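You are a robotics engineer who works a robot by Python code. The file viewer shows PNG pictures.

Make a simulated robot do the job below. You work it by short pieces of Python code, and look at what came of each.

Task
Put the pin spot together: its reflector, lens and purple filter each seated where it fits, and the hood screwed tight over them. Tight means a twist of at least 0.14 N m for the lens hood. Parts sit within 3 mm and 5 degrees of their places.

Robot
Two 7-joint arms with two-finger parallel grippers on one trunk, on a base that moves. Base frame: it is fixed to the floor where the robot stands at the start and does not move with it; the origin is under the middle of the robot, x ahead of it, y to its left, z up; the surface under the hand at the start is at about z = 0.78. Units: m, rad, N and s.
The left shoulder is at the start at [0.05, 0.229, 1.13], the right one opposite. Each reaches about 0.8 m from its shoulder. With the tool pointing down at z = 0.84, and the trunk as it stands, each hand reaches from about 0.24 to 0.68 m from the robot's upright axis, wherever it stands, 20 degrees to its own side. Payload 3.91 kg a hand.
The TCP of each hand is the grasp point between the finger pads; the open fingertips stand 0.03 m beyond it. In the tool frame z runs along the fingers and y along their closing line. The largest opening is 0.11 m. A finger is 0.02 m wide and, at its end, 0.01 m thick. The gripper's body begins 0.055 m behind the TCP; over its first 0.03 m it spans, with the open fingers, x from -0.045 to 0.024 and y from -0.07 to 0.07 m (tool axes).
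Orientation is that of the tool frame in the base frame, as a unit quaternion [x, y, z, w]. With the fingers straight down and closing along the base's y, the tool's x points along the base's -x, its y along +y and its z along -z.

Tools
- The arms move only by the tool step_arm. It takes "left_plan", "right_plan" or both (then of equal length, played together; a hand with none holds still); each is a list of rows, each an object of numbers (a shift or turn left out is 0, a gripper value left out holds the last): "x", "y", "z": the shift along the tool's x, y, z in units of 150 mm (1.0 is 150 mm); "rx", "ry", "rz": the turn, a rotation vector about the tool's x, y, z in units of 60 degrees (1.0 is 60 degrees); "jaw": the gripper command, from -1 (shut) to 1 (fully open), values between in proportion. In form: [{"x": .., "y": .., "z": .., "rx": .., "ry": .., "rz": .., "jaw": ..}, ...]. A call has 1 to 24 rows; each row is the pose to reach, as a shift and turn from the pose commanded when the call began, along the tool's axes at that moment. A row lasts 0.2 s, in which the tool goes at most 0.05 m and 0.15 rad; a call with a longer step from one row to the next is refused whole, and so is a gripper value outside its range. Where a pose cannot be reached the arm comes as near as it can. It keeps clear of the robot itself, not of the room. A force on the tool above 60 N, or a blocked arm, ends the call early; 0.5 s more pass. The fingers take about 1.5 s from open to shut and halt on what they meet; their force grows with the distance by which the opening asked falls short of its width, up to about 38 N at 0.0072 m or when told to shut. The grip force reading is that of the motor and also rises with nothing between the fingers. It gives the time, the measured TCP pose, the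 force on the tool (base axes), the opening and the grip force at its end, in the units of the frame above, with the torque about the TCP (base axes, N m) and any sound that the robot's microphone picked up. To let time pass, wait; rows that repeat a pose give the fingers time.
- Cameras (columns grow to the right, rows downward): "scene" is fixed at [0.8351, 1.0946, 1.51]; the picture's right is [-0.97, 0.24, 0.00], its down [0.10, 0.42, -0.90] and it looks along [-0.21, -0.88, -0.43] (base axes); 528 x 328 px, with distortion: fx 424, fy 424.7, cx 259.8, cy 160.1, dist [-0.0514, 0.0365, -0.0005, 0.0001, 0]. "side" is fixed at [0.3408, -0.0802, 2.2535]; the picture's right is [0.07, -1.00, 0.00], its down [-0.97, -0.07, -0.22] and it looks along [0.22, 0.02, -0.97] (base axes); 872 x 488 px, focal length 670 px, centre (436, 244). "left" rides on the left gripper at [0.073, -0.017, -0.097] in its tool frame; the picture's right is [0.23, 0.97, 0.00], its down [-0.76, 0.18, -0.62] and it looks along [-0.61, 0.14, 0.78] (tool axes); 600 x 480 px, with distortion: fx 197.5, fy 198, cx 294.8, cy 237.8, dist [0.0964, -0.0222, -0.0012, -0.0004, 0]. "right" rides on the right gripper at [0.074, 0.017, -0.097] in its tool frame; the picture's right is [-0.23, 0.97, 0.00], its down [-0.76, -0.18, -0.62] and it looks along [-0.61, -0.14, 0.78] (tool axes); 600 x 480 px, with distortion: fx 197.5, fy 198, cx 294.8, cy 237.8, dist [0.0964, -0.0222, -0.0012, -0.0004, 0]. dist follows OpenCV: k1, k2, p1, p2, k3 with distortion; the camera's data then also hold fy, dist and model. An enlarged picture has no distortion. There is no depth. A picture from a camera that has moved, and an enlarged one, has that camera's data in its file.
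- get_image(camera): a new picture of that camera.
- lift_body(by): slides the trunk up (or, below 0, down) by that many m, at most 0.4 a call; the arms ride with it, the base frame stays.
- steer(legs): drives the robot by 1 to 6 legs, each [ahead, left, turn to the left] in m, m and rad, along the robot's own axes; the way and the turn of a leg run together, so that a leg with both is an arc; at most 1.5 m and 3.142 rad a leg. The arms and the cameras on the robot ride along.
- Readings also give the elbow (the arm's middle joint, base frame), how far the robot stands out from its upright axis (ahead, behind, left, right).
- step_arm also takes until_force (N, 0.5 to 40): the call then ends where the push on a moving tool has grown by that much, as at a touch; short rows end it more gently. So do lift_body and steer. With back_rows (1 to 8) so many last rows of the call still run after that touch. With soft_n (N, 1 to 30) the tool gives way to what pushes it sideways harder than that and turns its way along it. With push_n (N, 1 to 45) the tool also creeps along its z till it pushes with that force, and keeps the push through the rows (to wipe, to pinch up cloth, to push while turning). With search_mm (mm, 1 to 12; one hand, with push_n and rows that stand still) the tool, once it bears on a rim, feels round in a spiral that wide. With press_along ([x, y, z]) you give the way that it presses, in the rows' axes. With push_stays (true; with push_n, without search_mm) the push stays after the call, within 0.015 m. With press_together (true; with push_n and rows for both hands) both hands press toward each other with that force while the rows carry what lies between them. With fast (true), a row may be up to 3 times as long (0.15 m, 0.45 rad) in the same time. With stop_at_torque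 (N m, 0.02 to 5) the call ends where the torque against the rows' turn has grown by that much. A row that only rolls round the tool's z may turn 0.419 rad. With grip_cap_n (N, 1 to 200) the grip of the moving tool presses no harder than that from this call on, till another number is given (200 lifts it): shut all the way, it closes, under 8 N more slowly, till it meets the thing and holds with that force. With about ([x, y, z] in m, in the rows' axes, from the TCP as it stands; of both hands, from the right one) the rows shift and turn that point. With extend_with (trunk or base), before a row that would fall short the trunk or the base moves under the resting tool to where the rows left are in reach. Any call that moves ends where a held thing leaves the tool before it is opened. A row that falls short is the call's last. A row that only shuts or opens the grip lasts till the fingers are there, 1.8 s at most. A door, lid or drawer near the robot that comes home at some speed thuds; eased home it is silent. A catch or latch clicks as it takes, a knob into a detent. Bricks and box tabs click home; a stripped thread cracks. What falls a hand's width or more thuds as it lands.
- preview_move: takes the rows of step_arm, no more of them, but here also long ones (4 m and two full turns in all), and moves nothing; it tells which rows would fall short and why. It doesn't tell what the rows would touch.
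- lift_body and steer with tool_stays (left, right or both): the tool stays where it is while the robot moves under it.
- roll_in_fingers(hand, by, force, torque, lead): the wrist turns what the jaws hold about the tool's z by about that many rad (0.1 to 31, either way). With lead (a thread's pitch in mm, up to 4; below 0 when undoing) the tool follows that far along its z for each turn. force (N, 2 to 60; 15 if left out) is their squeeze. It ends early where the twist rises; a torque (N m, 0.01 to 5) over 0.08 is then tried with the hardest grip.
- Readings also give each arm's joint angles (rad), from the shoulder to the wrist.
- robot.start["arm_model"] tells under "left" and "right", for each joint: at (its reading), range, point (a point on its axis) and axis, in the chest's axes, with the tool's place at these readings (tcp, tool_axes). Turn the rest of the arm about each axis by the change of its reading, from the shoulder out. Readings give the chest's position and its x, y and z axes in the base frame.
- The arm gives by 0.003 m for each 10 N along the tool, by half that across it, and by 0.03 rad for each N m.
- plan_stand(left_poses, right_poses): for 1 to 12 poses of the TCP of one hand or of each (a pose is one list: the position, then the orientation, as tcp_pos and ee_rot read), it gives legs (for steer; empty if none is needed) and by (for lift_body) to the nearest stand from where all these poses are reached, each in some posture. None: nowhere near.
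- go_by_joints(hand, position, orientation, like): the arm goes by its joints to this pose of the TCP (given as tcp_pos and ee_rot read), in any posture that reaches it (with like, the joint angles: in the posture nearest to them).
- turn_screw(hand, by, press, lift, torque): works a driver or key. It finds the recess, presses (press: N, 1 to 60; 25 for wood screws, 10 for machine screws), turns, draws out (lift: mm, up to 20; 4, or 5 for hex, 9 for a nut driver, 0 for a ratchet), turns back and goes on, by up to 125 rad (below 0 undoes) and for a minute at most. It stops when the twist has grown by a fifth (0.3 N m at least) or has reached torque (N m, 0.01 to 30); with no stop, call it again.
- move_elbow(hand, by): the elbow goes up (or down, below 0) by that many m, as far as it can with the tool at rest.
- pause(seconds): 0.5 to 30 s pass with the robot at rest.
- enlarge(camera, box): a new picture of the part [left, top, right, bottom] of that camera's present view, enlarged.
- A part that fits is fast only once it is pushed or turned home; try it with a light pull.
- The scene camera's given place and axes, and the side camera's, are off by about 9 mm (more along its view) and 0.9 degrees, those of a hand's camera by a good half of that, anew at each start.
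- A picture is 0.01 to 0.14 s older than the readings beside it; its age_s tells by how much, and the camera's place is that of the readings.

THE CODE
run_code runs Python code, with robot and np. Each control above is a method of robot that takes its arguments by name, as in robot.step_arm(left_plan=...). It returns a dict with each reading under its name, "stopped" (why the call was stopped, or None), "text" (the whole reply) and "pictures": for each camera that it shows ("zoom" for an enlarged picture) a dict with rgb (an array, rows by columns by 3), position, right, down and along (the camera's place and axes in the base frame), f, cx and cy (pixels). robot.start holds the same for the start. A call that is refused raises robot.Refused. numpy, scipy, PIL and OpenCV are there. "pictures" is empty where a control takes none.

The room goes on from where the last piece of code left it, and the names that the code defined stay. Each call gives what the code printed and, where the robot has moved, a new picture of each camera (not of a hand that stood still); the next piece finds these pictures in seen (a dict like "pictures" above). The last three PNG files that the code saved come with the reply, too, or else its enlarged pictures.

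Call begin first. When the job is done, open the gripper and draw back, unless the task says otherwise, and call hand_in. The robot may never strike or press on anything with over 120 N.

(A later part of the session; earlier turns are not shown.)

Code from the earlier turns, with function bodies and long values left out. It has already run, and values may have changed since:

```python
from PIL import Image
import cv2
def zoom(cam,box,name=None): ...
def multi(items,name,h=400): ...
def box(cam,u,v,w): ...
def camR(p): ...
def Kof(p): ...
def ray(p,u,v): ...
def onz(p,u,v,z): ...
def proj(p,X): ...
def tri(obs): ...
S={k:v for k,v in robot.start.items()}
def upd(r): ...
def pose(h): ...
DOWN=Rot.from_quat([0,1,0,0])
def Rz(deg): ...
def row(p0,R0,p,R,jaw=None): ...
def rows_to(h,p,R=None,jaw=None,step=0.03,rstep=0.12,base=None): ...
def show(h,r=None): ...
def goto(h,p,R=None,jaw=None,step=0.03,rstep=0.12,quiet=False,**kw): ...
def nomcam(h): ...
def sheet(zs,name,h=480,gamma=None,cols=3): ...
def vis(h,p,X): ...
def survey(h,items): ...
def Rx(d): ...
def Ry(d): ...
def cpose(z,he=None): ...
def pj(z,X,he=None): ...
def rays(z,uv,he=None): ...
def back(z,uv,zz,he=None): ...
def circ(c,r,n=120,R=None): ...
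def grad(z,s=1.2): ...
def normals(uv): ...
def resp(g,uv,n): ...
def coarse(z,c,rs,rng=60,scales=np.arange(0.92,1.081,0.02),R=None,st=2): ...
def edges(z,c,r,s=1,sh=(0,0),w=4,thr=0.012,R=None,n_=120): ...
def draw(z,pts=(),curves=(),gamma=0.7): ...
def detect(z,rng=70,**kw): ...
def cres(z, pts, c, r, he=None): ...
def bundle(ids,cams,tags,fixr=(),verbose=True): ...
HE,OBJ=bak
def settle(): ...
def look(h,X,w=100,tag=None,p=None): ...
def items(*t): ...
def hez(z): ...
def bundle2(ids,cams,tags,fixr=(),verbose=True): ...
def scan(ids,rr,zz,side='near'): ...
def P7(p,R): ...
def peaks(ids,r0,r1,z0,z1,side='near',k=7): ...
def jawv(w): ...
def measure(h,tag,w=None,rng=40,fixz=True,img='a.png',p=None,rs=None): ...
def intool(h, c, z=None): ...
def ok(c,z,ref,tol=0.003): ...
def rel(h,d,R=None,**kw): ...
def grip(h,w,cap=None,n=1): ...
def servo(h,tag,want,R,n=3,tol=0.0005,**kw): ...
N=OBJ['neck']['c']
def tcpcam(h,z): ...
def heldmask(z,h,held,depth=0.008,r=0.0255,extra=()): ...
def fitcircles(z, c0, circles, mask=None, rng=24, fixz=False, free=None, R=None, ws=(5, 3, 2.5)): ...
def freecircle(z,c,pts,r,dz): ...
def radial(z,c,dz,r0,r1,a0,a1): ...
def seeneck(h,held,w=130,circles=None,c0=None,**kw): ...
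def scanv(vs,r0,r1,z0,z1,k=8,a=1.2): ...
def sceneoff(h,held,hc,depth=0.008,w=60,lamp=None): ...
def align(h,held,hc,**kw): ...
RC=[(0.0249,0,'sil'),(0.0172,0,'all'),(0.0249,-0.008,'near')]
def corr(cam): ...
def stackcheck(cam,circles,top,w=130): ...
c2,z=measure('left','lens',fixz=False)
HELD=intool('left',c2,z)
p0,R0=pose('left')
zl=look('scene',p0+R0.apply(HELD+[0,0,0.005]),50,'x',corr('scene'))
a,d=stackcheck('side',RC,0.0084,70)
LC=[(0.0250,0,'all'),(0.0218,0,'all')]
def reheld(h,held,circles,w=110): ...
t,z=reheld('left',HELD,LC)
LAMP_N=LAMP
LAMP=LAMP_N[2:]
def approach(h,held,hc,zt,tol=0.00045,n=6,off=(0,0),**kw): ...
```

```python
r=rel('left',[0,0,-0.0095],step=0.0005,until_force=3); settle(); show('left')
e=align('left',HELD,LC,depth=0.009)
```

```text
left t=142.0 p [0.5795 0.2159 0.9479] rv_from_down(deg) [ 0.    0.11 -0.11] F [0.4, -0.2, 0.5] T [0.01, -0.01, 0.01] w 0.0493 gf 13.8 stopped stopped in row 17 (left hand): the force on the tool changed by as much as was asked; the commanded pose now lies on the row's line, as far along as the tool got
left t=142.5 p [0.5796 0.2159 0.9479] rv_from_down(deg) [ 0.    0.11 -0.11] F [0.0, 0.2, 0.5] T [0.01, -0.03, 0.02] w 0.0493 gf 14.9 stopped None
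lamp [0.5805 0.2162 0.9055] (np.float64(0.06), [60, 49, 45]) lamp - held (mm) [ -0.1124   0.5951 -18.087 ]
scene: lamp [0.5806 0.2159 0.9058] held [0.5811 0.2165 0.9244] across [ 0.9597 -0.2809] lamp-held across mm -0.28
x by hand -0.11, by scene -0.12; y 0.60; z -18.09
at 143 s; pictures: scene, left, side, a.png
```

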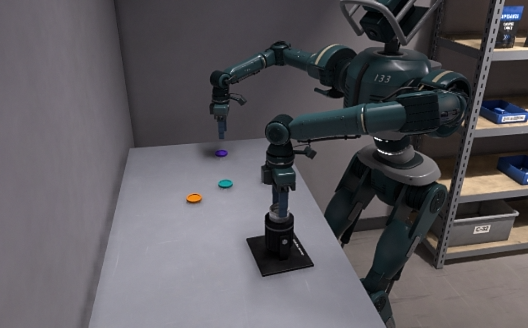

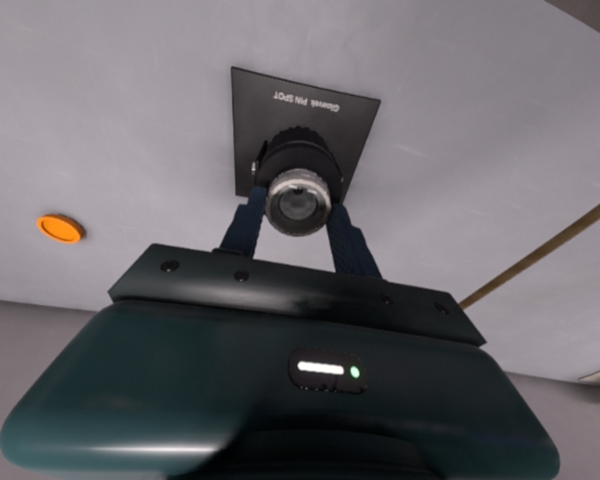

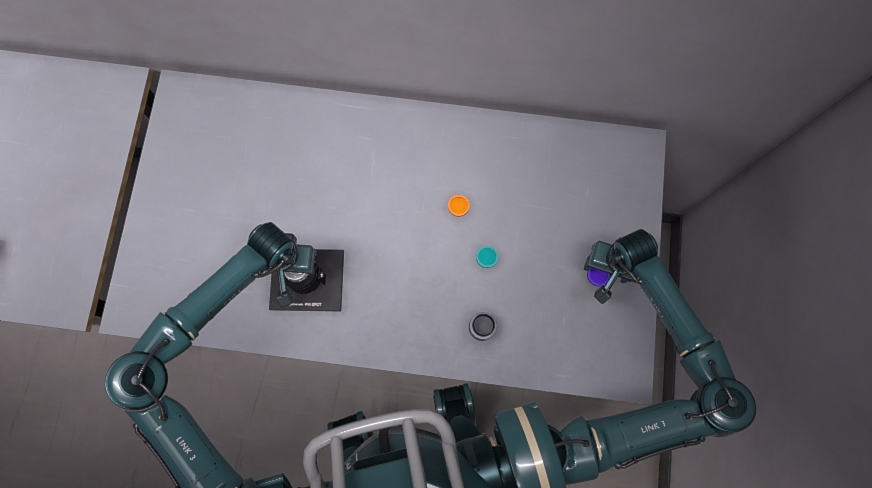

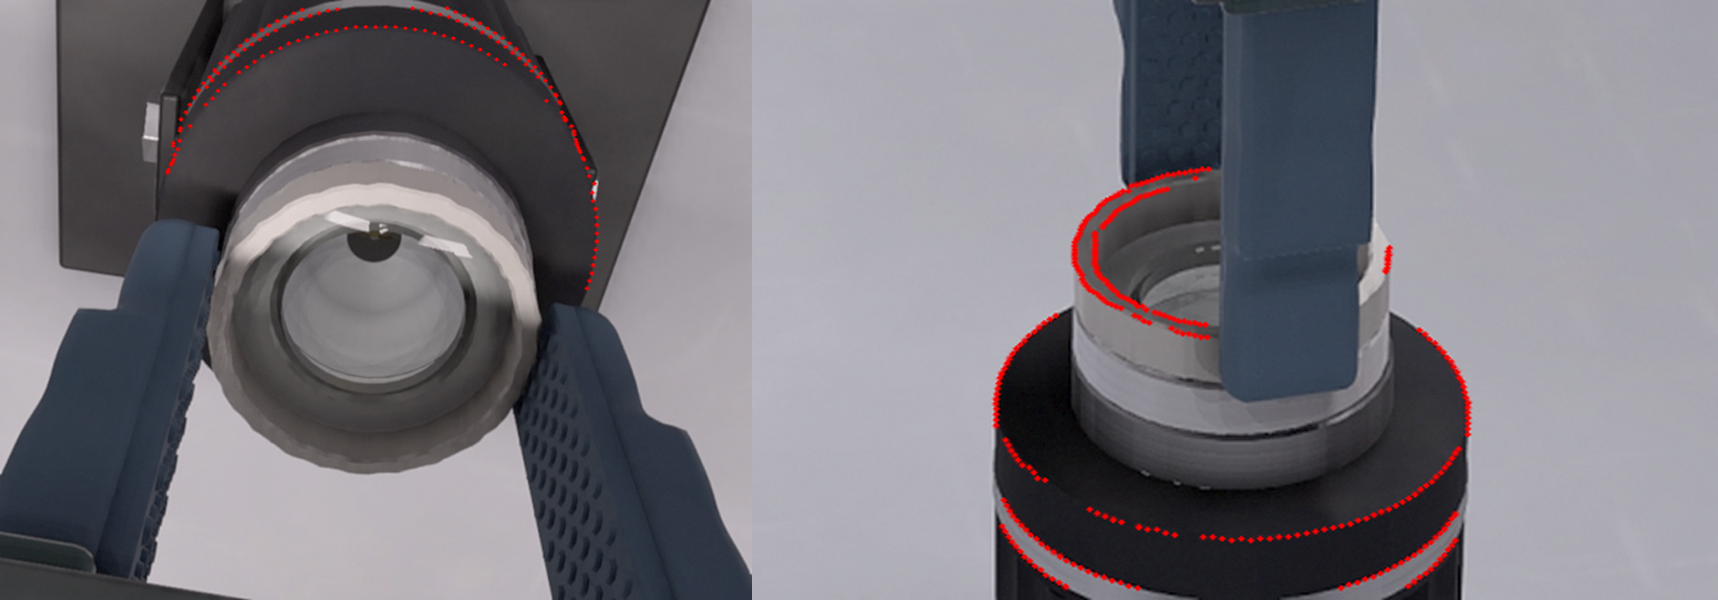

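```python
for k in range(3):
    if np.hypot(*e[:2])<0.00035: break
    r=rel('left',[0.6*e[0],0.6*e[1],0],step=0.0005,until_force=3); settle()
    e=align('left',HELD,LC,depth=0.009)
grip('left',0.07)
rel('left',[0,0,0.035],step=0.007); settle()
a,d=stackcheck('left',LC,0.0178)
goto('left',[0.46,0.33,1.04],Rz(10)*DOWN,step=0.02); settle()
b,d=stackcheck('scene',LC,0.0178,50); c_,d=stackcheck('side',LC,0.0178,70)
sheet([a['im'],b['rgb'],c_['im']],'a.png',h=420)
```

```text
left t=142.9 p [0.5796 0.2158 0.9479] rv_from_down(deg) [ 0.    0.11 -0.11] F [1.0, 1.4, -0.3] T [-0.01, -0.01, -0.01] w 0.0493 gf 14.7 stopped None
lamp [0.5804 0.2161 0.9059] (np.float64(0.05), [59, 50, 47]) lamp - held (mm) [ -0.213    0.5288 -17.7124]
scene: lamp [0.5806 0.2159 0.9058] held [0.5811 0.2165 0.9244] across [ 0.9597 -0.2809] lamp-held across mm -0.31
x by hand -0.21, by scene -0.17; y 0.53; z -17.71
left t=143.8 p [0.5796 0.2158 0.9479] rv_from_down(deg) [ 0.    0.11 -0.11] F [0.3, -0.2, 0.2] T [0.0, -0.02, 0.02] w 0.0493 gf 14.1 stopped None
lamp [0.5804 0.2161 0.9058] (np.float64(0.06), [63, 49, 47]) lamp - held (mm) [ -0.193    0.5542 -17.8395]
scene: lamp [0.5806 0.2159 0.9058] held [0.5811 0.2165 0.9244] across [ 0.9597 -0.2809] lamp-held across mm -0.32
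x by hand -0.19, by scene -0.17; y 0.55; z -17.84
left t=144.9 p [0.5803 0.218  0.9471] rv_from_down(deg) [ 0.    0.11 -0.11] F [0.1, -0.9, -0.1] T [0.01, -0.01, 0.02] w 0.0493 gf 14.3 stopped None
lamp [0.5797 0.2166 0.9064] (np.float64(0.06), [66, 49, 46]) lamp - held (mm) [ -0.5274  -0.4348 -17.9884]
scene: lamp [0.5806 0.2158 0.9058] held [0.581  0.2162 0.9236] across [ 0.9597 -0.2809] lamp-held across mm -0.32
x by hand -0.53, by scene -0.46; y -0.43; z -17.99
left t=146.2 p [0.5802 0.2181 0.9471] rv_from_down(deg) [ 0.    0.11 -0.11] F [0.6, -0.2, 0.0] T [0.01, 0.01, 0.0] w 0.0696 gf 0.1 stopped None
left t=147.7 p [0.5801 0.2175 0.9819] rv_from_down(deg) [ 0.    0.   -0.11] F [0.4, -0.4, 0.7] T [0.02, 0.04, -0.02] w 0.0696 gf 0.0 stopped None
left lamp [0.5792 0.2166 0.9098] part-lamp mm [ 0.8234  0.5061 14.5307] (np.float64(0.1), [154, 143])
left t=150.7 p [0.4586 0.3289 1.0409] rv_from_down(deg) [ 0.   -0.23 10.1 ] F [-0.4, 1.3, 0.1] T [-0.01, -0.02, 0.04] w 0.0696 gf 0.0 stopped None
scene lamp [0.5786 0.209  0.9058] part-lamp mm [ 2.5207  7.4374 17.8   ] (np.float64(0.08), [160, 160])
side lamp [0.5834 0.2197 0.9058] part-lamp mm [-2.3673 -3.249  17.8   ] (np.float64(0.11), [157, 152])
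at 151 s; pictures: scene, left, side, a.png
```

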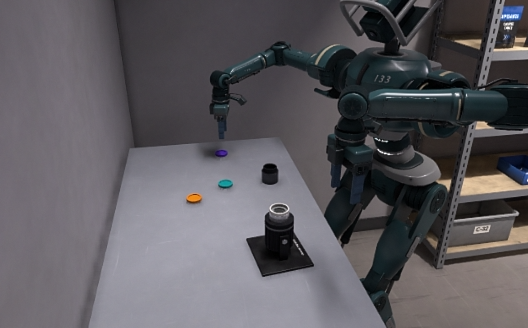

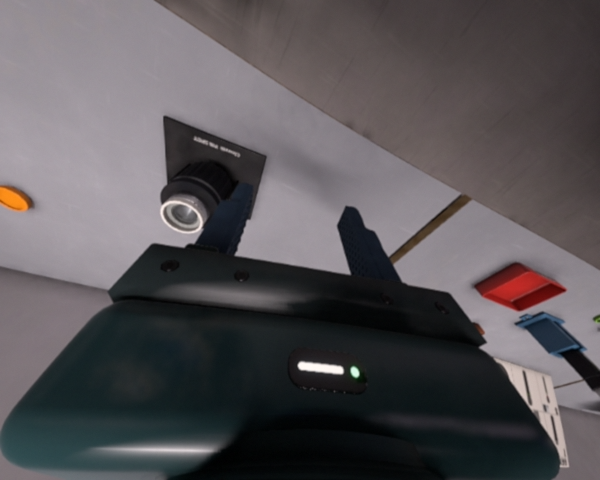

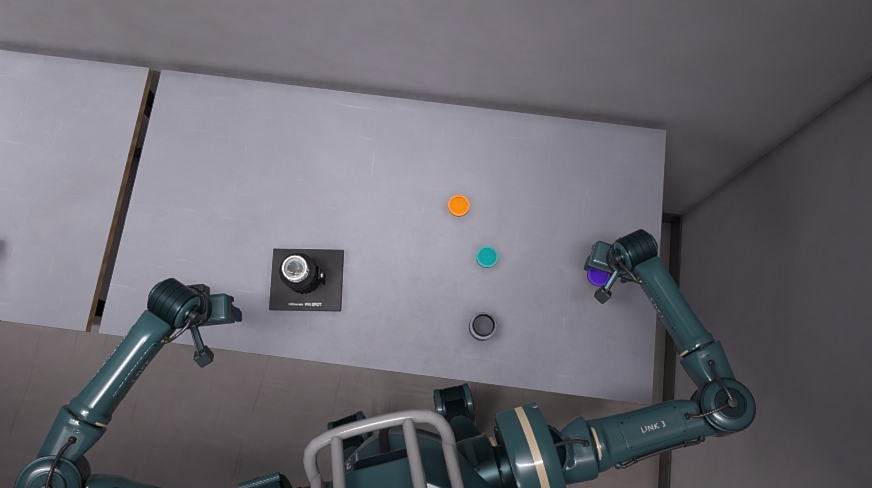

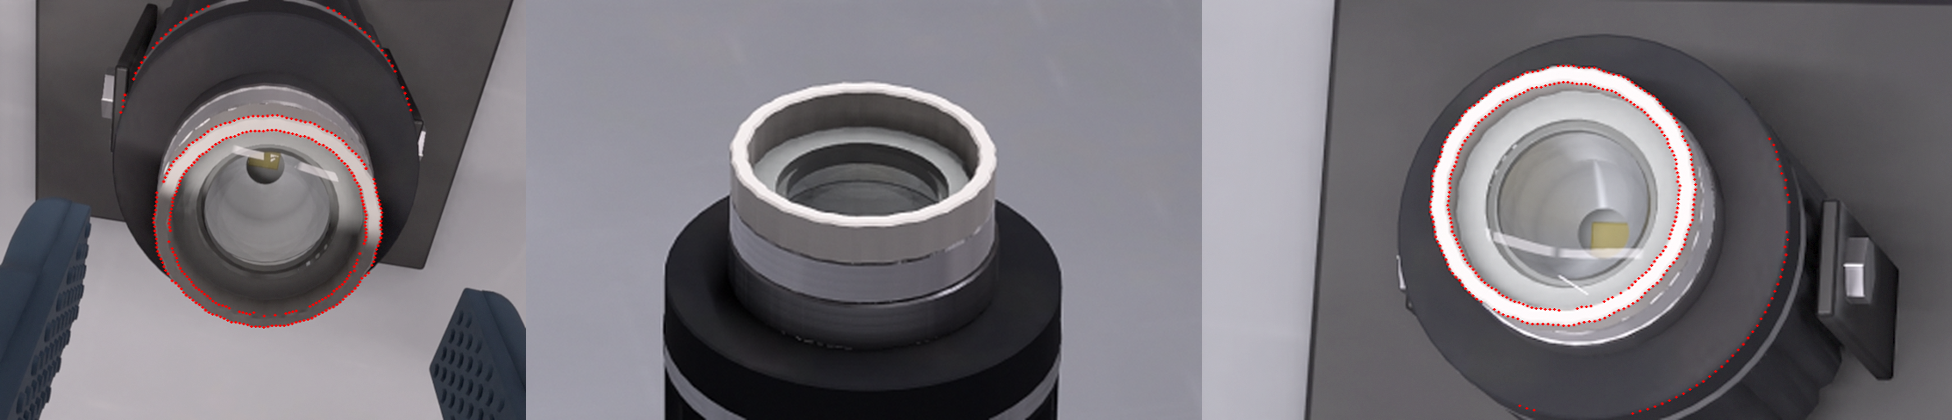

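```python
def stackcheck(cam,circles,top,w=130):
    N=OBJ['neck']['c']; z=look(cam,N+[0,0,top/2-0.004],w,'neck',corr(cam))
    m=np.zeros(z['rgb'].shape[:2],np.uint8) if cam in('scene','side') else heldmask(z,cam,None)
    m1=m.copy(); cv2.fillConvexPoly(m1,cv2.convexHull(np.round(pj(z,np.vstack([circ(N+[0,0,top],0.0265),circ(N,0.0265)]))).astype(np.int32)),1)
    fz=cam in('scene','side')
    c1=fitcircles(z,N,LAMP_N[2:],m1,fixz=fz,rng=12); a=z['cp']
    c2=fitcircles(z,c1+[0,0,top],circles,m,rng=12,fixz=fz); z['im']=draw(z,a+z['cp']); z['c1']=c1; z['c2']=c2
    print(cam,'lamp',c1,'part-lamp mm',(c2-c1)*1000,z['fit']); return z,c2-c1
def stack3d(circles,top):
    b,d1=stackcheck('scene',circles,top,60); c_,d2=stackcheck('side',circles,top,80)
    A=np.zeros((3,3));v=np.zeros(3)
    for z,d in((b,d1),(c_,d2)):
        r=z['c2']-cpose(z)[0]; r/=np.linalg.norm(r); M=np.eye(3)-np.outer(r,r); A+=M; v+=M@d
    d=np.linalg.solve(A,v); print('part relative to neck, mm',d*1000); return d,b,c_
LENS_D,b,c_=stack3d(LC,0.0178)
c=OBJ['purple']['c']; RP=Rz(-15)*DOWN
c2,z=measure('right','purple',fixz=False)
if ok(c2,z,c,0.004):
    goto('right',[c[0],c[1],0.84],RP,jaw=jawv(0.075),step=0.012,until_force=4); settle()
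    t=servo('right','purple',[0,0,0.0233],RP,n=4,tol=0.0007)
    print(t)
```

```text
scene lamp [0.5806 0.216  0.9058] part-lamp mm [ 0.5097  0.5027 17.8   ] (np.float64(0.09), [160, 160])
side lamp [0.5808 0.2162 0.9058] part-lamp mm [ 0.3607  0.2492 17.8   ] (np.float64(0.12), [156, 160])
part relative to neck, mm [ 0.4152  0.2759 17.6411]
purple by right [ 0.6376 -0.4347  0.7942] d(mm) [ 0.3633 -0.3862  0.7226] res 0.12 238
right t=154.1 p [ 0.6361 -0.434   0.8387] rv_from_down(deg) [  0.     0.11 -15.06] F [-0.3, -0.4, 0.3] T [-0.02, 0.01, 0.01] w 0.0745 gf 0.0 stopped None
purple by right [ 0.6385 -0.4337  0.7948] d(mm) [1.2619 0.6211 1.2973] res 0.12 236
 in tool [ 0.1354  0.441  45.3169]
right t=156.0 p [ 0.6362 -0.4339  0.8181] rv_from_down(deg) [  0.     0.11 -15.17] F [-0.3, 0.4, -0.7] T [-0.01, -0.03, -0.02] w 0.0745 gf 0.2 stopped None
purple by right [ 0.6361 -0.4349  0.7941] d(mm) [-1.1125 -0.5913  0.6125] res 0.11 238
 in tool [-0.6005  0.3576 23.9398]
[-0.0006  0.0004  0.0239]
at 156 s; pictures: scene, right, side, a.png
```

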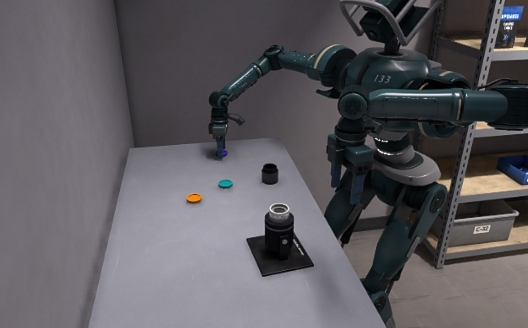

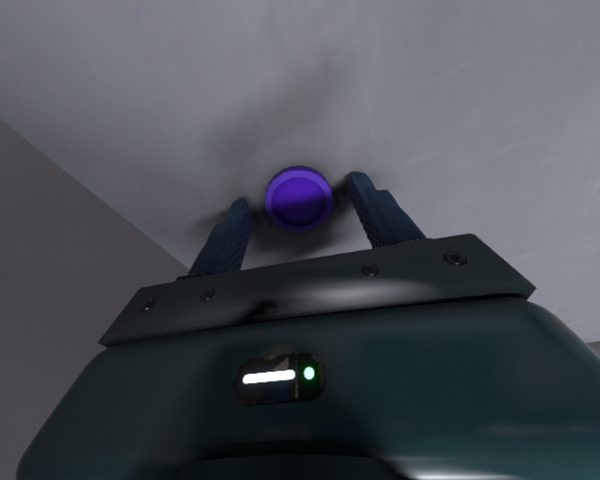

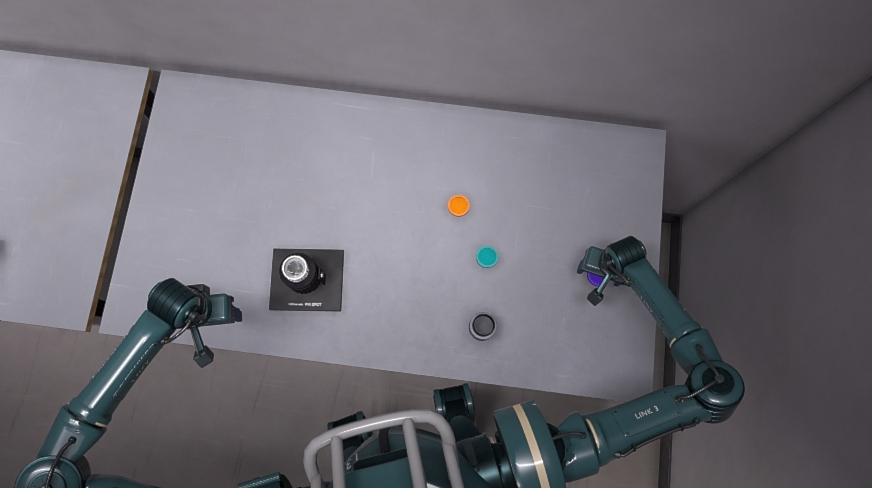

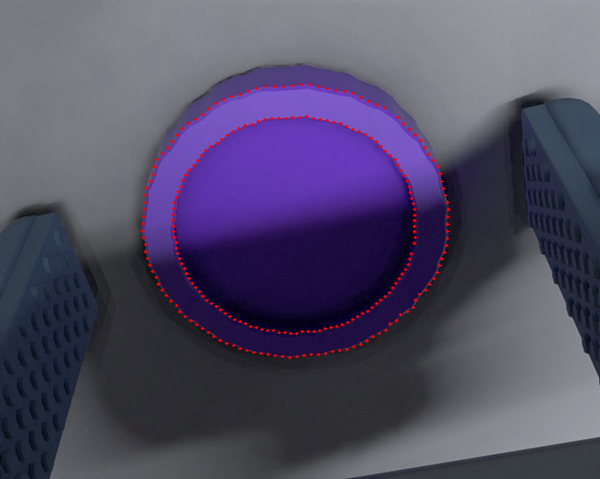

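```python
rel('right',[0,0,-0.0007],step=0.001,until_force=3)
grip('right',0,cap=15); settle()
c2,z=measure('right','purple',fixz=False); HELD=intool('right',c2,z); print(HELD*1000)
rel('right',[0,0,0.02],step=0.007)
goto('right',[0.62,-0.40,0.93],RP,step=0.025)
goto('right',[0.60,-0.10,0.98],DOWN,step=0.025); settle()
p0,R0=pose('right')
for yaw in(0,20):
    R=Rz(yaw)*DOWN
    print(robot.preview_move(right_plan=[row(p0,R0,[0.58,0.1,1.0],R),row(p0,R0,[N[0],N[1],1.0],R),row(p0,R0,[N[0],N[1],0.955],R)])['text'])
print(S['right_joint angles'])
```

```text
right t=157.0 p [ 0.636  -0.4352  0.8166] rv_from_down(deg) [  0.     0.11 -15.17] F [0.6, 0.6, -0.3] T [-0.01, 0.02, 0.03] w 0.0745 gf 0.2 stopped None
right t=158.8 p [ 0.6375 -0.4335  0.8165] rv_from_down(deg) [  0.     0.11 -15.06] F [0.0, -0.8, 0.0] T [-0.02, -0.01, -0.02] w 0.0498 gf 14.0 stopped None
purple by right [ 0.6372 -0.4325  0.793 ] d(mm) [-0.0257  1.8391 -0.4838] res 0.13 232
[ 0.0575  0.4426 22.9602]
right t=160.4 p [ 0.6376 -0.4331  0.8368] rv_from_down(deg) [  0.     0.11 -15.06] F [0.7, 0.2, -0.2] T [-0.01, 0.02, -0.03] w 0.0498 gf 13.6 stopped None
right t=161.9 p [ 0.6189 -0.4023  0.932 ] rv_from_down(deg) [ -0.11   0.   -15.17] F [0.6, 0.1, -0.3] T [0.0, 0.0, 0.0] w 0.0498 gf 13.9 stopped None
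right t=165.0 p [ 0.5976 -0.1004  0.9772] rv_from_down(deg) [ 0.   -0.23  0.34] F [-0.1, 0.3, -0.3] T [0.02, -0.01, -0.03] w 0.0498 gf 14.0 stopped None
every row is in reach
every row is in reach
[1.48, 0.853, -1.393, 1.97, -1.588, 1.696, -1.691]
at 165 s; pictures: scene, right, side, a.png
```

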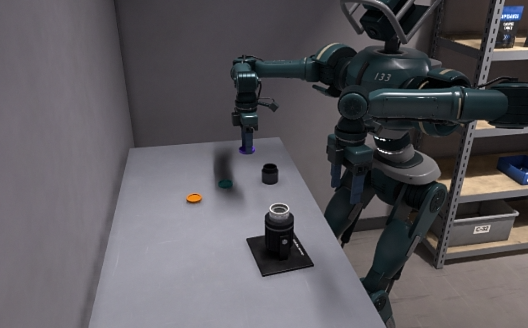

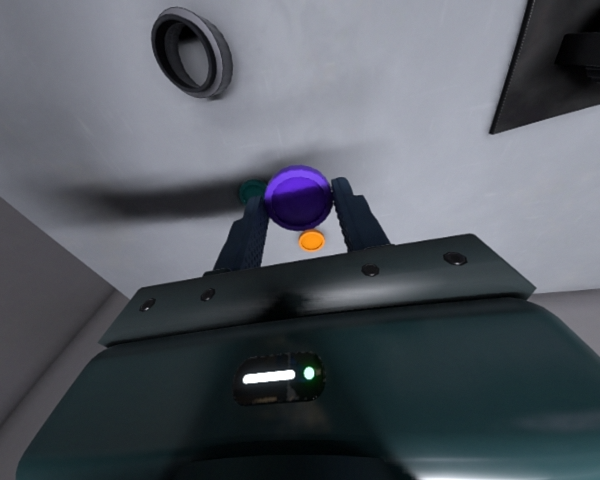

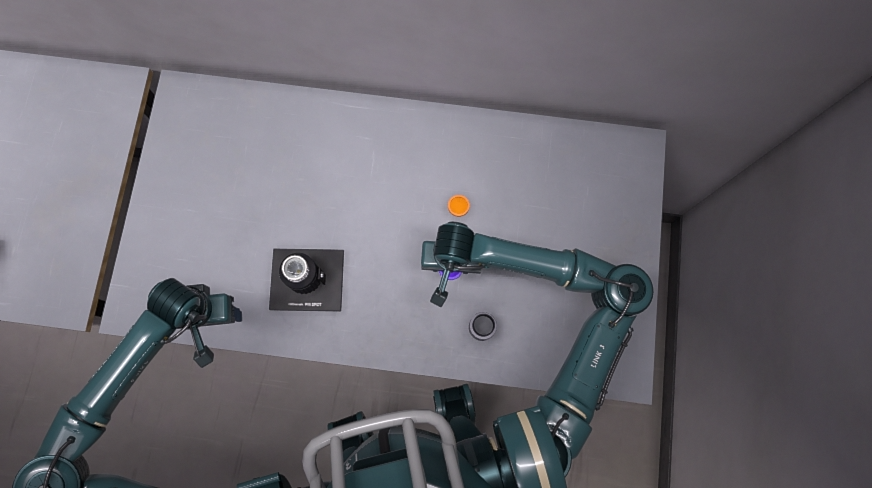

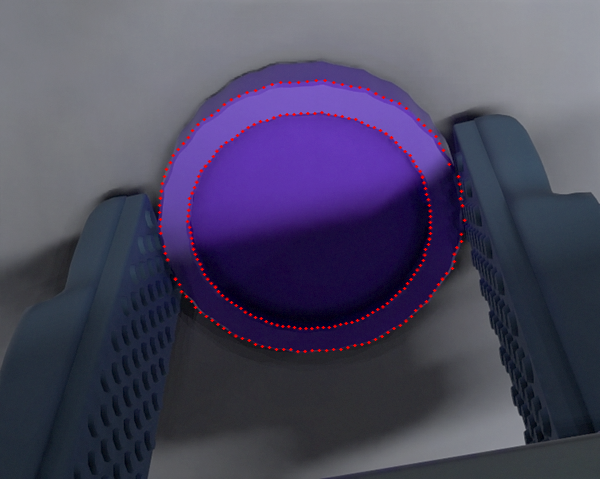

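```python
goto('left',[0.40,0.47,1.04],Rz(20)*DOWN,step=0.02)
goto('right',[0.60,0.05,1.08],Rx(35)*DOWN,step=0.025,rstep=0.1); settle()
p0,R0=pose('right'); zl=look('scene',p0+R0.apply(HELD+[0,0,0.005]),50,'x',corr('scene'))
Image.fromarray(cv2.resize(draw(zl,gamma=0.5),None,fx=2,fy=2,interpolation=cv2.INTER_CUBIC)).save('a.png')
```

```text
left t=167.5 p [0.399  0.4695 1.0395] rv_from_down(deg) [ 0.    0.35 20.04] F [-0.2, -0.3, 0.5] T [0.01, -0.03, -0.01] w 0.0696 gf 0.0 stopped None
right t=169.5 p [0.6013 0.0521 1.0801] rv_from_down(deg) [34.91 -0.12  0.  ] F [0.2, -0.9, 0.2] T [-0.04, -0.01, 0.01] w 0.0498 gf 13.8 stopped None
at 170 s; pictures: scene, right, left, side, a.png
```

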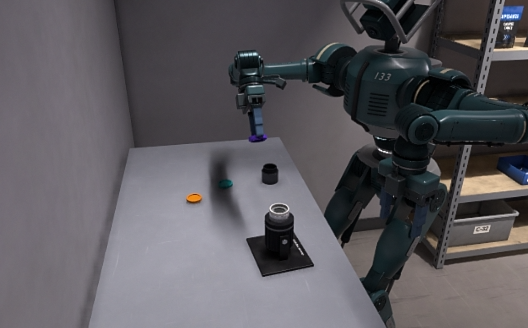

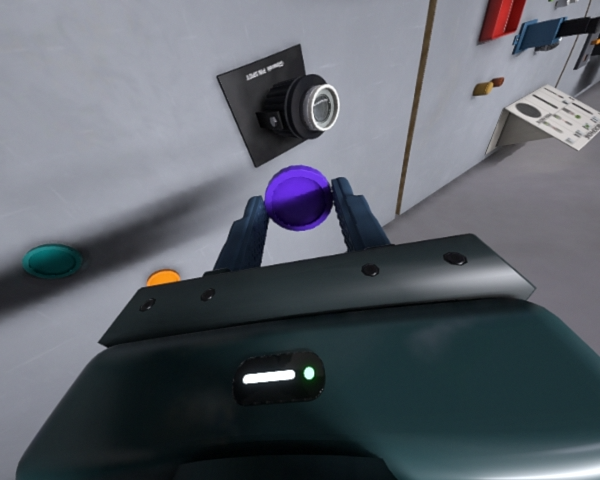

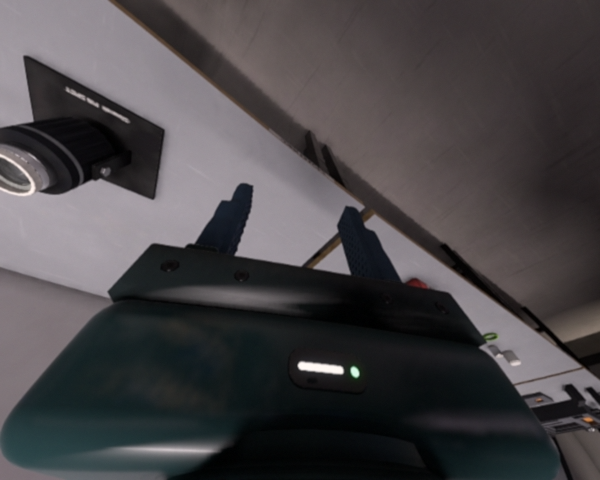

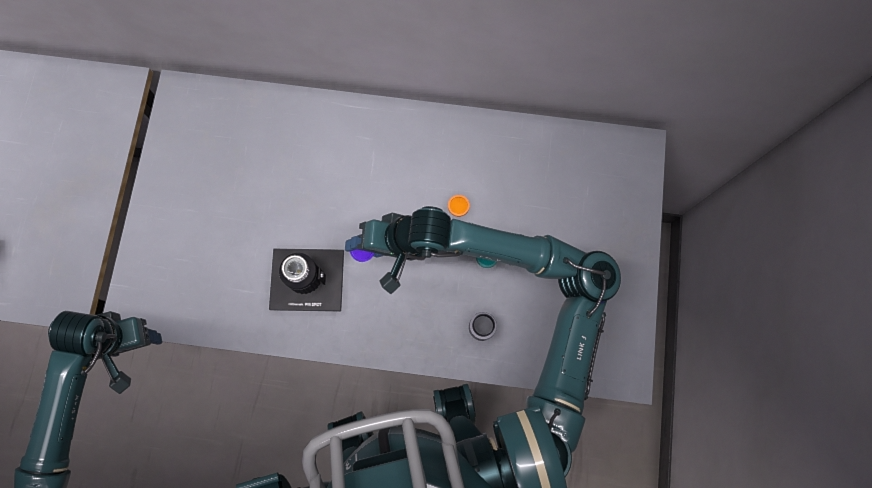

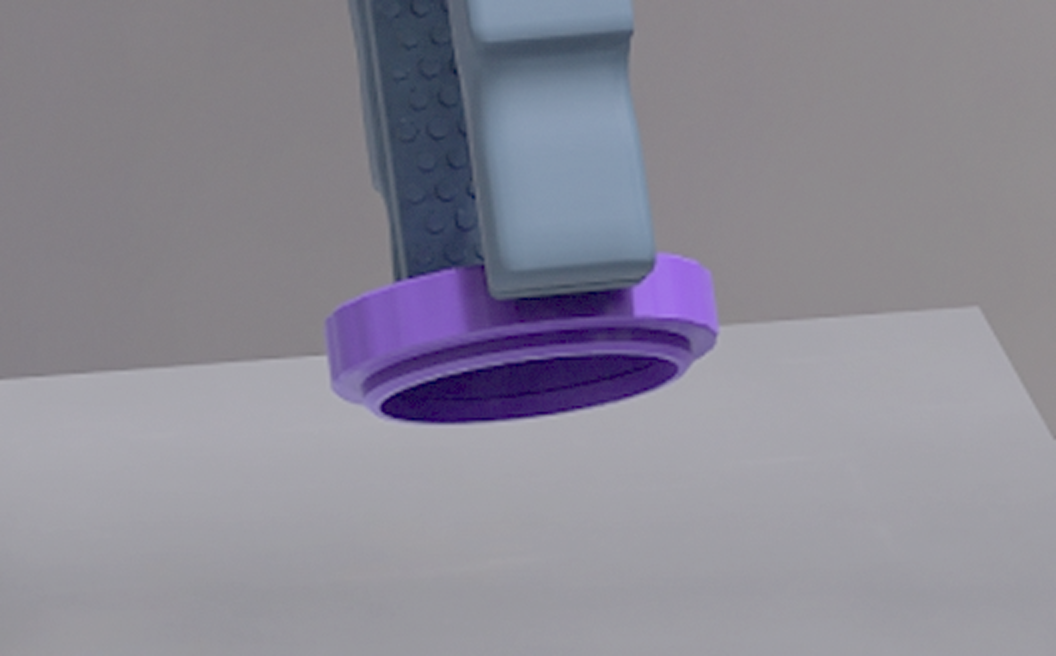

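```python
goto('right',[0.585,0.13,1.05],DOWN,step=0.025,rstep=0.1)
goto('right',[N[0],N[1],0.985],DOWN,step=0.02); settle()
FC=[(0.02496,0,'all'),(0.01985,0,'all')]
t,z=reheld('right',HELD,FC)
e=align('right',HELD,FC,depth=0.009); print(S['right_joint angles'])
```

```text
right t=171.8 p [0.5844 0.1317 1.0505] rv_from_down(deg) [-0.46  0.11 -0.11] F [-0.2, -0.4, 0.3] T [-0.03, 0.0, -0.02] w 0.0498 gf 13.9 stopped None
right t=173.5 p [0.5814 0.2144 0.9842] rv_from_down(deg) [0.23 0.11 0.  ] F [0.6, -0.2, -0.8] T [0.03, 0.02, 0.01] w 0.0498 gf 13.7 stopped None
held [-0.158   0.4554 23.3506] (np.float64(0.09), [107, 151])
lamp [0.5796 0.2168 0.9072] (np.float64(0.09), [82, 61, 58]) lamp - held (mm) [ -1.1687   1.3226 -52.8353]
scene: lamp [0.5804 0.2156 0.9058] held [0.5828 0.2189 0.9615] across [ 0.9597 -0.2809] lamp-held across mm -1.39
x by hand -1.17, by scene -1.06; y 1.32; z -52.84
[1.588, -0.211, -1.494, 0.862, -1.602, 1.634, -1.723]
at 174 s; pictures: scene, right, side, a.png
```

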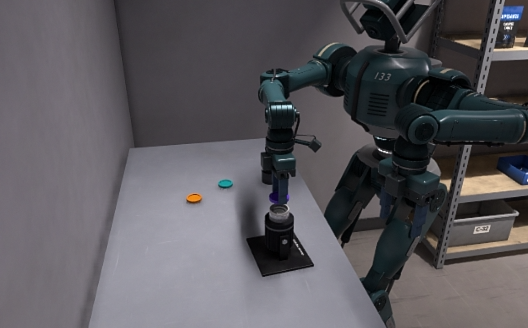

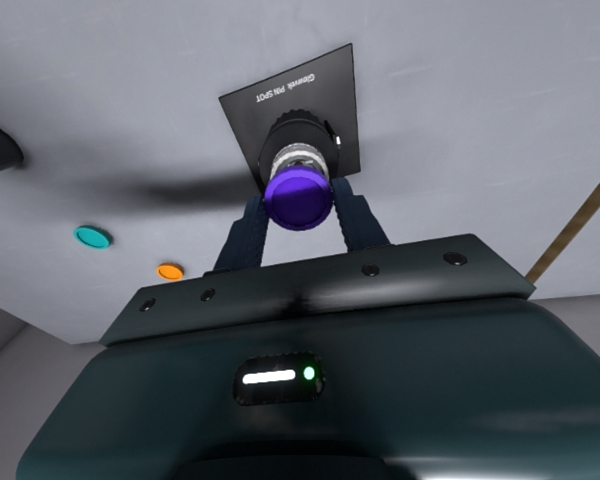

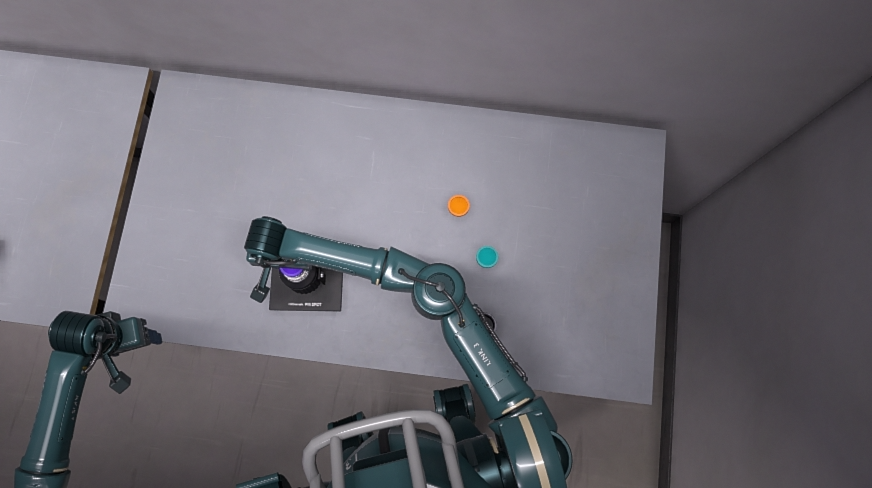

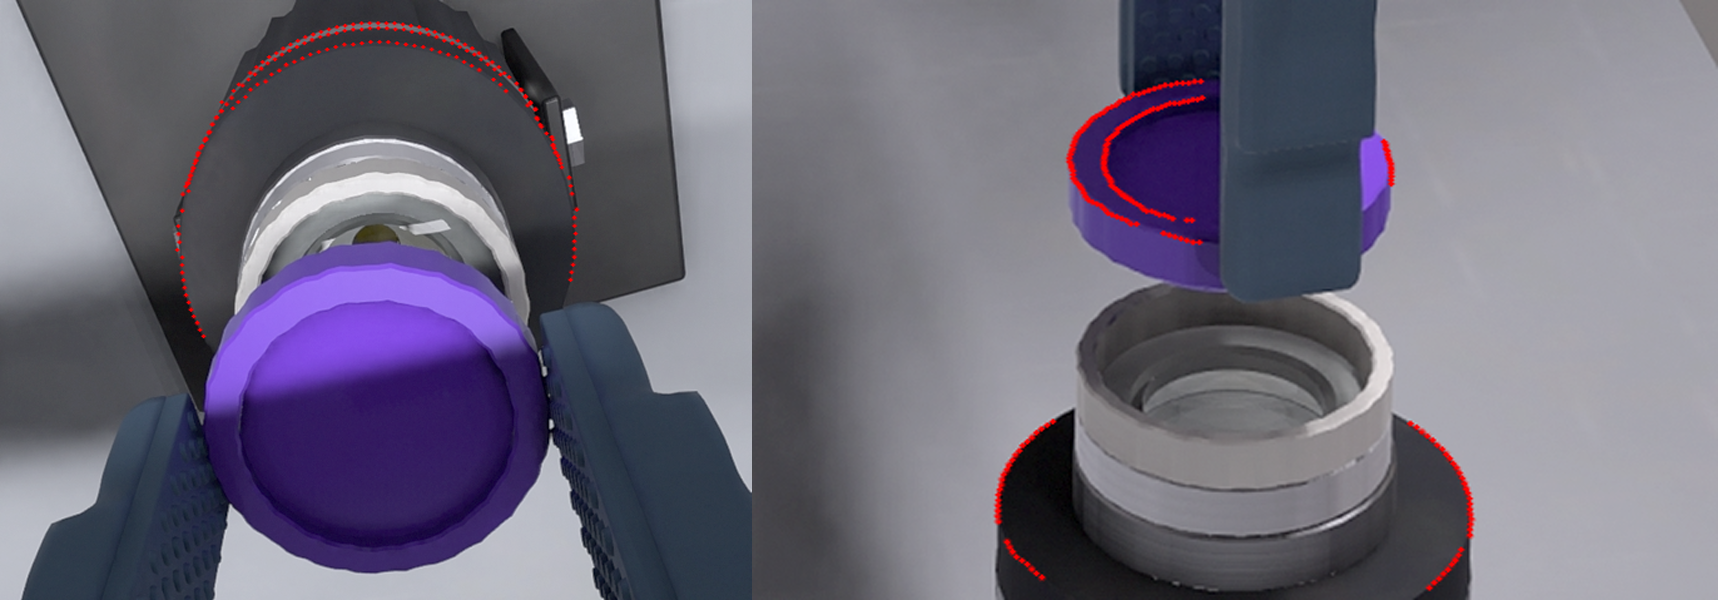

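```python
e=approach('right',HELD,FC,0.0325,tol=0.0004,n=8,off=(0.0003,0.0002),depth=0.009)
```

```text
lamp [0.5796 0.2168 0.9072] (np.float64(0.09), [80, 59, 58]) lamp - held (mm) [ -1.1638   1.3285 -52.873 ]
scene: lamp [0.5804 0.2156 0.9058] held [0.5828 0.2188 0.9615] across [ 0.9597 -0.2809] lamp-held across mm -1.38
x by hand -1.16, by scene -1.05; y 1.33; z -52.87
right t=175.7 p [0.5803 0.2185 0.9647] rv_from_down(deg) [ 0.23  0.23 -0.11] F [0.2, -0.8, -0.4] T [0.0, -0.05, 0.0] w 0.0498 gf 13.0 stopped None
lamp [0.5807 0.2176 0.9074] (np.float64(0.06), [74, 61, 53]) lamp - held (mm) [ -0.8928  -0.8702 -33.5109]
scene: lamp [0.5806 0.2158 0.9058] held [0.5824 0.2201 0.9419] across [ 0.9597 -0.2809] lamp-held across mm -0.53
x by hand -0.89, by scene -0.80; y -0.87; z -33.51
right t=176.8 p [0.5806 0.2168 0.9633] rv_from_down(deg) [ 0.23  0.11 -0.11] F [0.6, 0.3, 0.2] T [-0.01, -0.02, -0.03] w 0.0498 gf 14.2 stopped None
lamp [0.5804 0.2178 0.907 ] (np.float64(0.06), [71, 62, 51]) lamp - held (mm) [ -0.0656  -1.0696 -32.7283]
scene: lamp [0.5805 0.2158 0.9058] held [0.5813 0.2192 0.9402] across [ 0.9597 -0.2809] lamp-held across mm 0.24
x by hand -0.07, by scene -0.06; y -1.07; z -32.73
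right t=177.8 p [0.5794 0.217  0.9631] rv_from_down(deg) [0.23 0.11 0.  ] F [-0.7, 0.8, -0.4] T [-0.02, 0.02, -0.02] w 0.0498 gf 13.9 stopped None
lamp [0.5798 0.2184 0.9077] (np.float64(0.07), [74, 56, 47]) lamp - held (mm) [ -0.7414   0.1264 -32.5129]
scene: lamp [0.5804 0.2156 0.9058] held [0.5818 0.2176 0.94  ] across [ 0.9597 -0.2809] lamp-held across mm -0.74
x by hand -0.74, by scene -0.73; y 0.13; z -32.51
right t=178.9 p [0.5809 0.2166 0.9639] rv_from_down(deg) [0.23 0.23 0.  ] F [0.3, 0.1, 1.0] T [0.01, -0.01, -0.03] w 0.0498 gf 13.5 stopped None
lamp [0.5791 0.2176 0.9076] (np.float64(0.08), [67, 54, 46]) lamp - held (mm) [  0.29    -0.1013 -32.5384]
scene: lamp [0.5806 0.2158 0.9058] held [0.5812 0.2194 0.9408] across [ 0.9597 -0.2809] lamp-held across mm 0.36
x by hand 0.29, by scene 0.35; y -0.10; z -32.54
right t=179.9 p [0.5799 0.2159 0.9636] rv_from_down(deg) [ 0.23  0.23 -0.11] F [-0.4, -0.4, -0.7] T [-0.03, 0.02, -0.01] w 0.0498 gf 13.5 stopped None
lamp [0.5794 0.2178 0.9076] (np.float64(0.08), [74, 55, 44]) lamp - held (mm) [ -0.7562   0.1222 -32.2668]
scene: lamp [0.5806 0.2158 0.9058] held [0.5822 0.2189 0.9406] across [ 0.9597 -0.2809] lamp-held across mm -0.67
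x by hand -0.76, by scene -0.66; y 0.12; z -32.27
right t=180.8 p [0.5799 0.2159 0.9636] rv_from_down(deg) [0.23 0.23 0.  ] F [0.1, 1.0, -0.1] T [-0.02, -0.03, -0.02] w 0.0498 gf 13.8 stopped None
lamp [0.5794 0.2178 0.9074] (np.float64(0.08), [75, 53, 46]) lamp - held (mm) [ -0.7317   0.0975 -32.4487]
scene: lamp [0.5806 0.2158 0.9058] held [0.5821 0.2188 0.9406] across [ 0.9597 -0.2809] lamp-held across mm -0.66
x by hand -0.73, by scene -0.66; y 0.10; z -32.45
right t=181.7 p [0.5799 0.2159 0.9636] rv_from_down(deg) [0.23 0.23 0.  ] F [-0.3, 0.0, -0.9] T [-0.03, -0.02, -0.03] w 0.0498 gf 13.6 stopped None
lamp [0.5794 0.2178 0.9074] (np.float64(0.08), [73, 53, 47]) lamp - held (mm) [ -0.7236   0.1241 -32.4107]
scene: lamp [0.5806 0.2158 0.9058] held [0.5821 0.2188 0.9406] across [ 0.9597 -0.2809] lamp-held across mm -0.62
x by hand -0.72, by scene -0.61; y 0.12; z -32.41
right t=182.6 p [0.5799 0.2159 0.9636] rv_from_down(deg) [0.23 0.23 0.  ] F [-0.9, -0.2, 0.3] T [-0.03, -0.01, -0.05] w 0.0498 gf 13.5 stopped None
lamp [0.5794 0.2178 0.9074] (np.float64(0.08), [75, 50, 45]) lamp - held (mm) [ -0.7189   0.1149 -32.4815]
scene: lamp [0.5806 0.2158 0.9058] held [0.5821 0.2189 0.9406] across [ 0.9597 -0.2809] lamp-held across mm -0.65
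x by hand -0.72, by scene -0.65; y 0.11; z -32.48
at 183 s; pictures: scene, right, side, a.png
```

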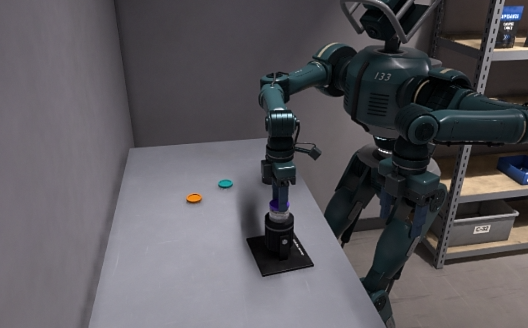

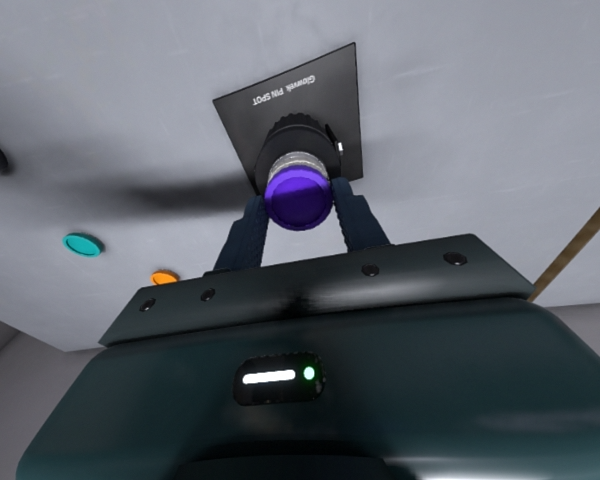

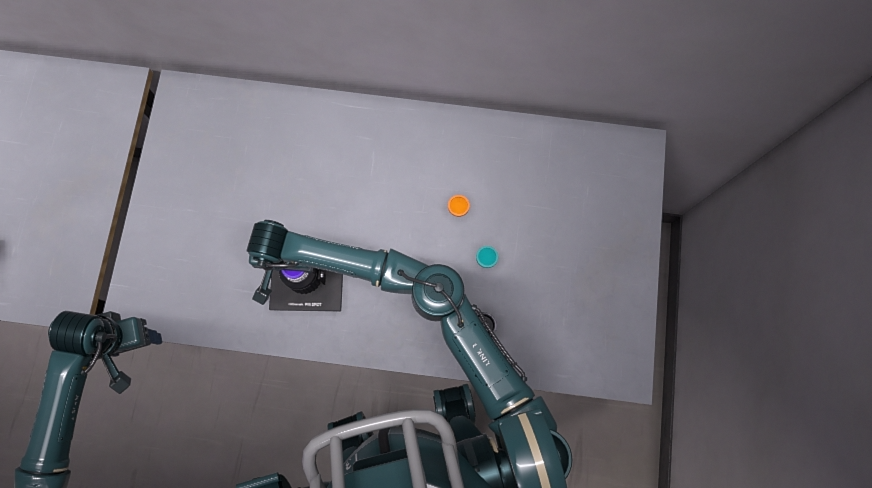

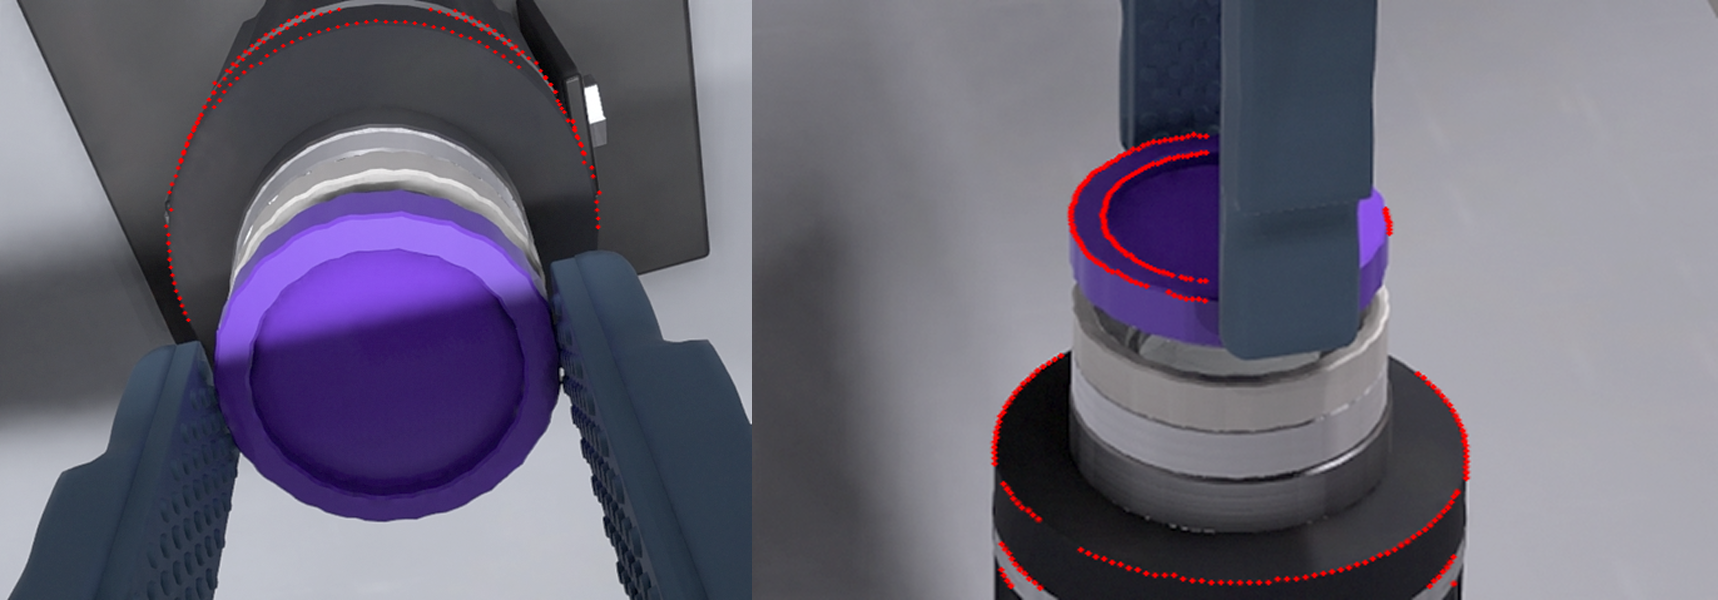

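```python
rows=rows_to('right',pose('right')[0]+[-0.0004,0.0002,-0.001],step=0.0006)
p0,R0=pose('right')
rows+= [row(p0,R0,p0+[-0.0004,0.0002,-0.001-0.0005*i],R0) for i in range(1,17)]
r=upd(robot.step_arm(right_plan=rows,until_force=3)); show('right',r); settle(); show('right')
e=align('right',HELD,FC,depth=0.009)
```

```text
right t=186.3 p [0.58   0.2183 0.9586] rv_from_down(deg) [0.23 0.23 0.  ] F [-0.1, 0.7, 0.6] T [-0.03, -0.03, 0.01] w 0.0494 gf 14.0 stopped stopped in row 13 (right hand): the force on the tool changed by as much as was asked; the commanded pose now lies on the row's line, as far along as the tool got
right t=186.8 p [0.58   0.2183 0.9587] rv_from_down(deg) [0.23 0.23 0.  ] F [-0.4, -0.4, -0.2] T [-0.01, 0.03, -0.01] w 0.0494 gf 13.1 stopped None
lamp [0.5794 0.2185 0.9077] (np.float64(0.07), [68, 48, 43]) lamp - held (mm) [  0.7959  -0.8087 -27.9557]
scene: lamp [0.5806 0.2158 0.9058] held [0.581  0.2202 0.9357] across [ 0.9597 -0.2809] lamp-held across mm 0.88
x by hand 0.80, by scene 0.68; y -0.81; z -27.96
at 187 s; pictures: scene, right, side, a.png
```

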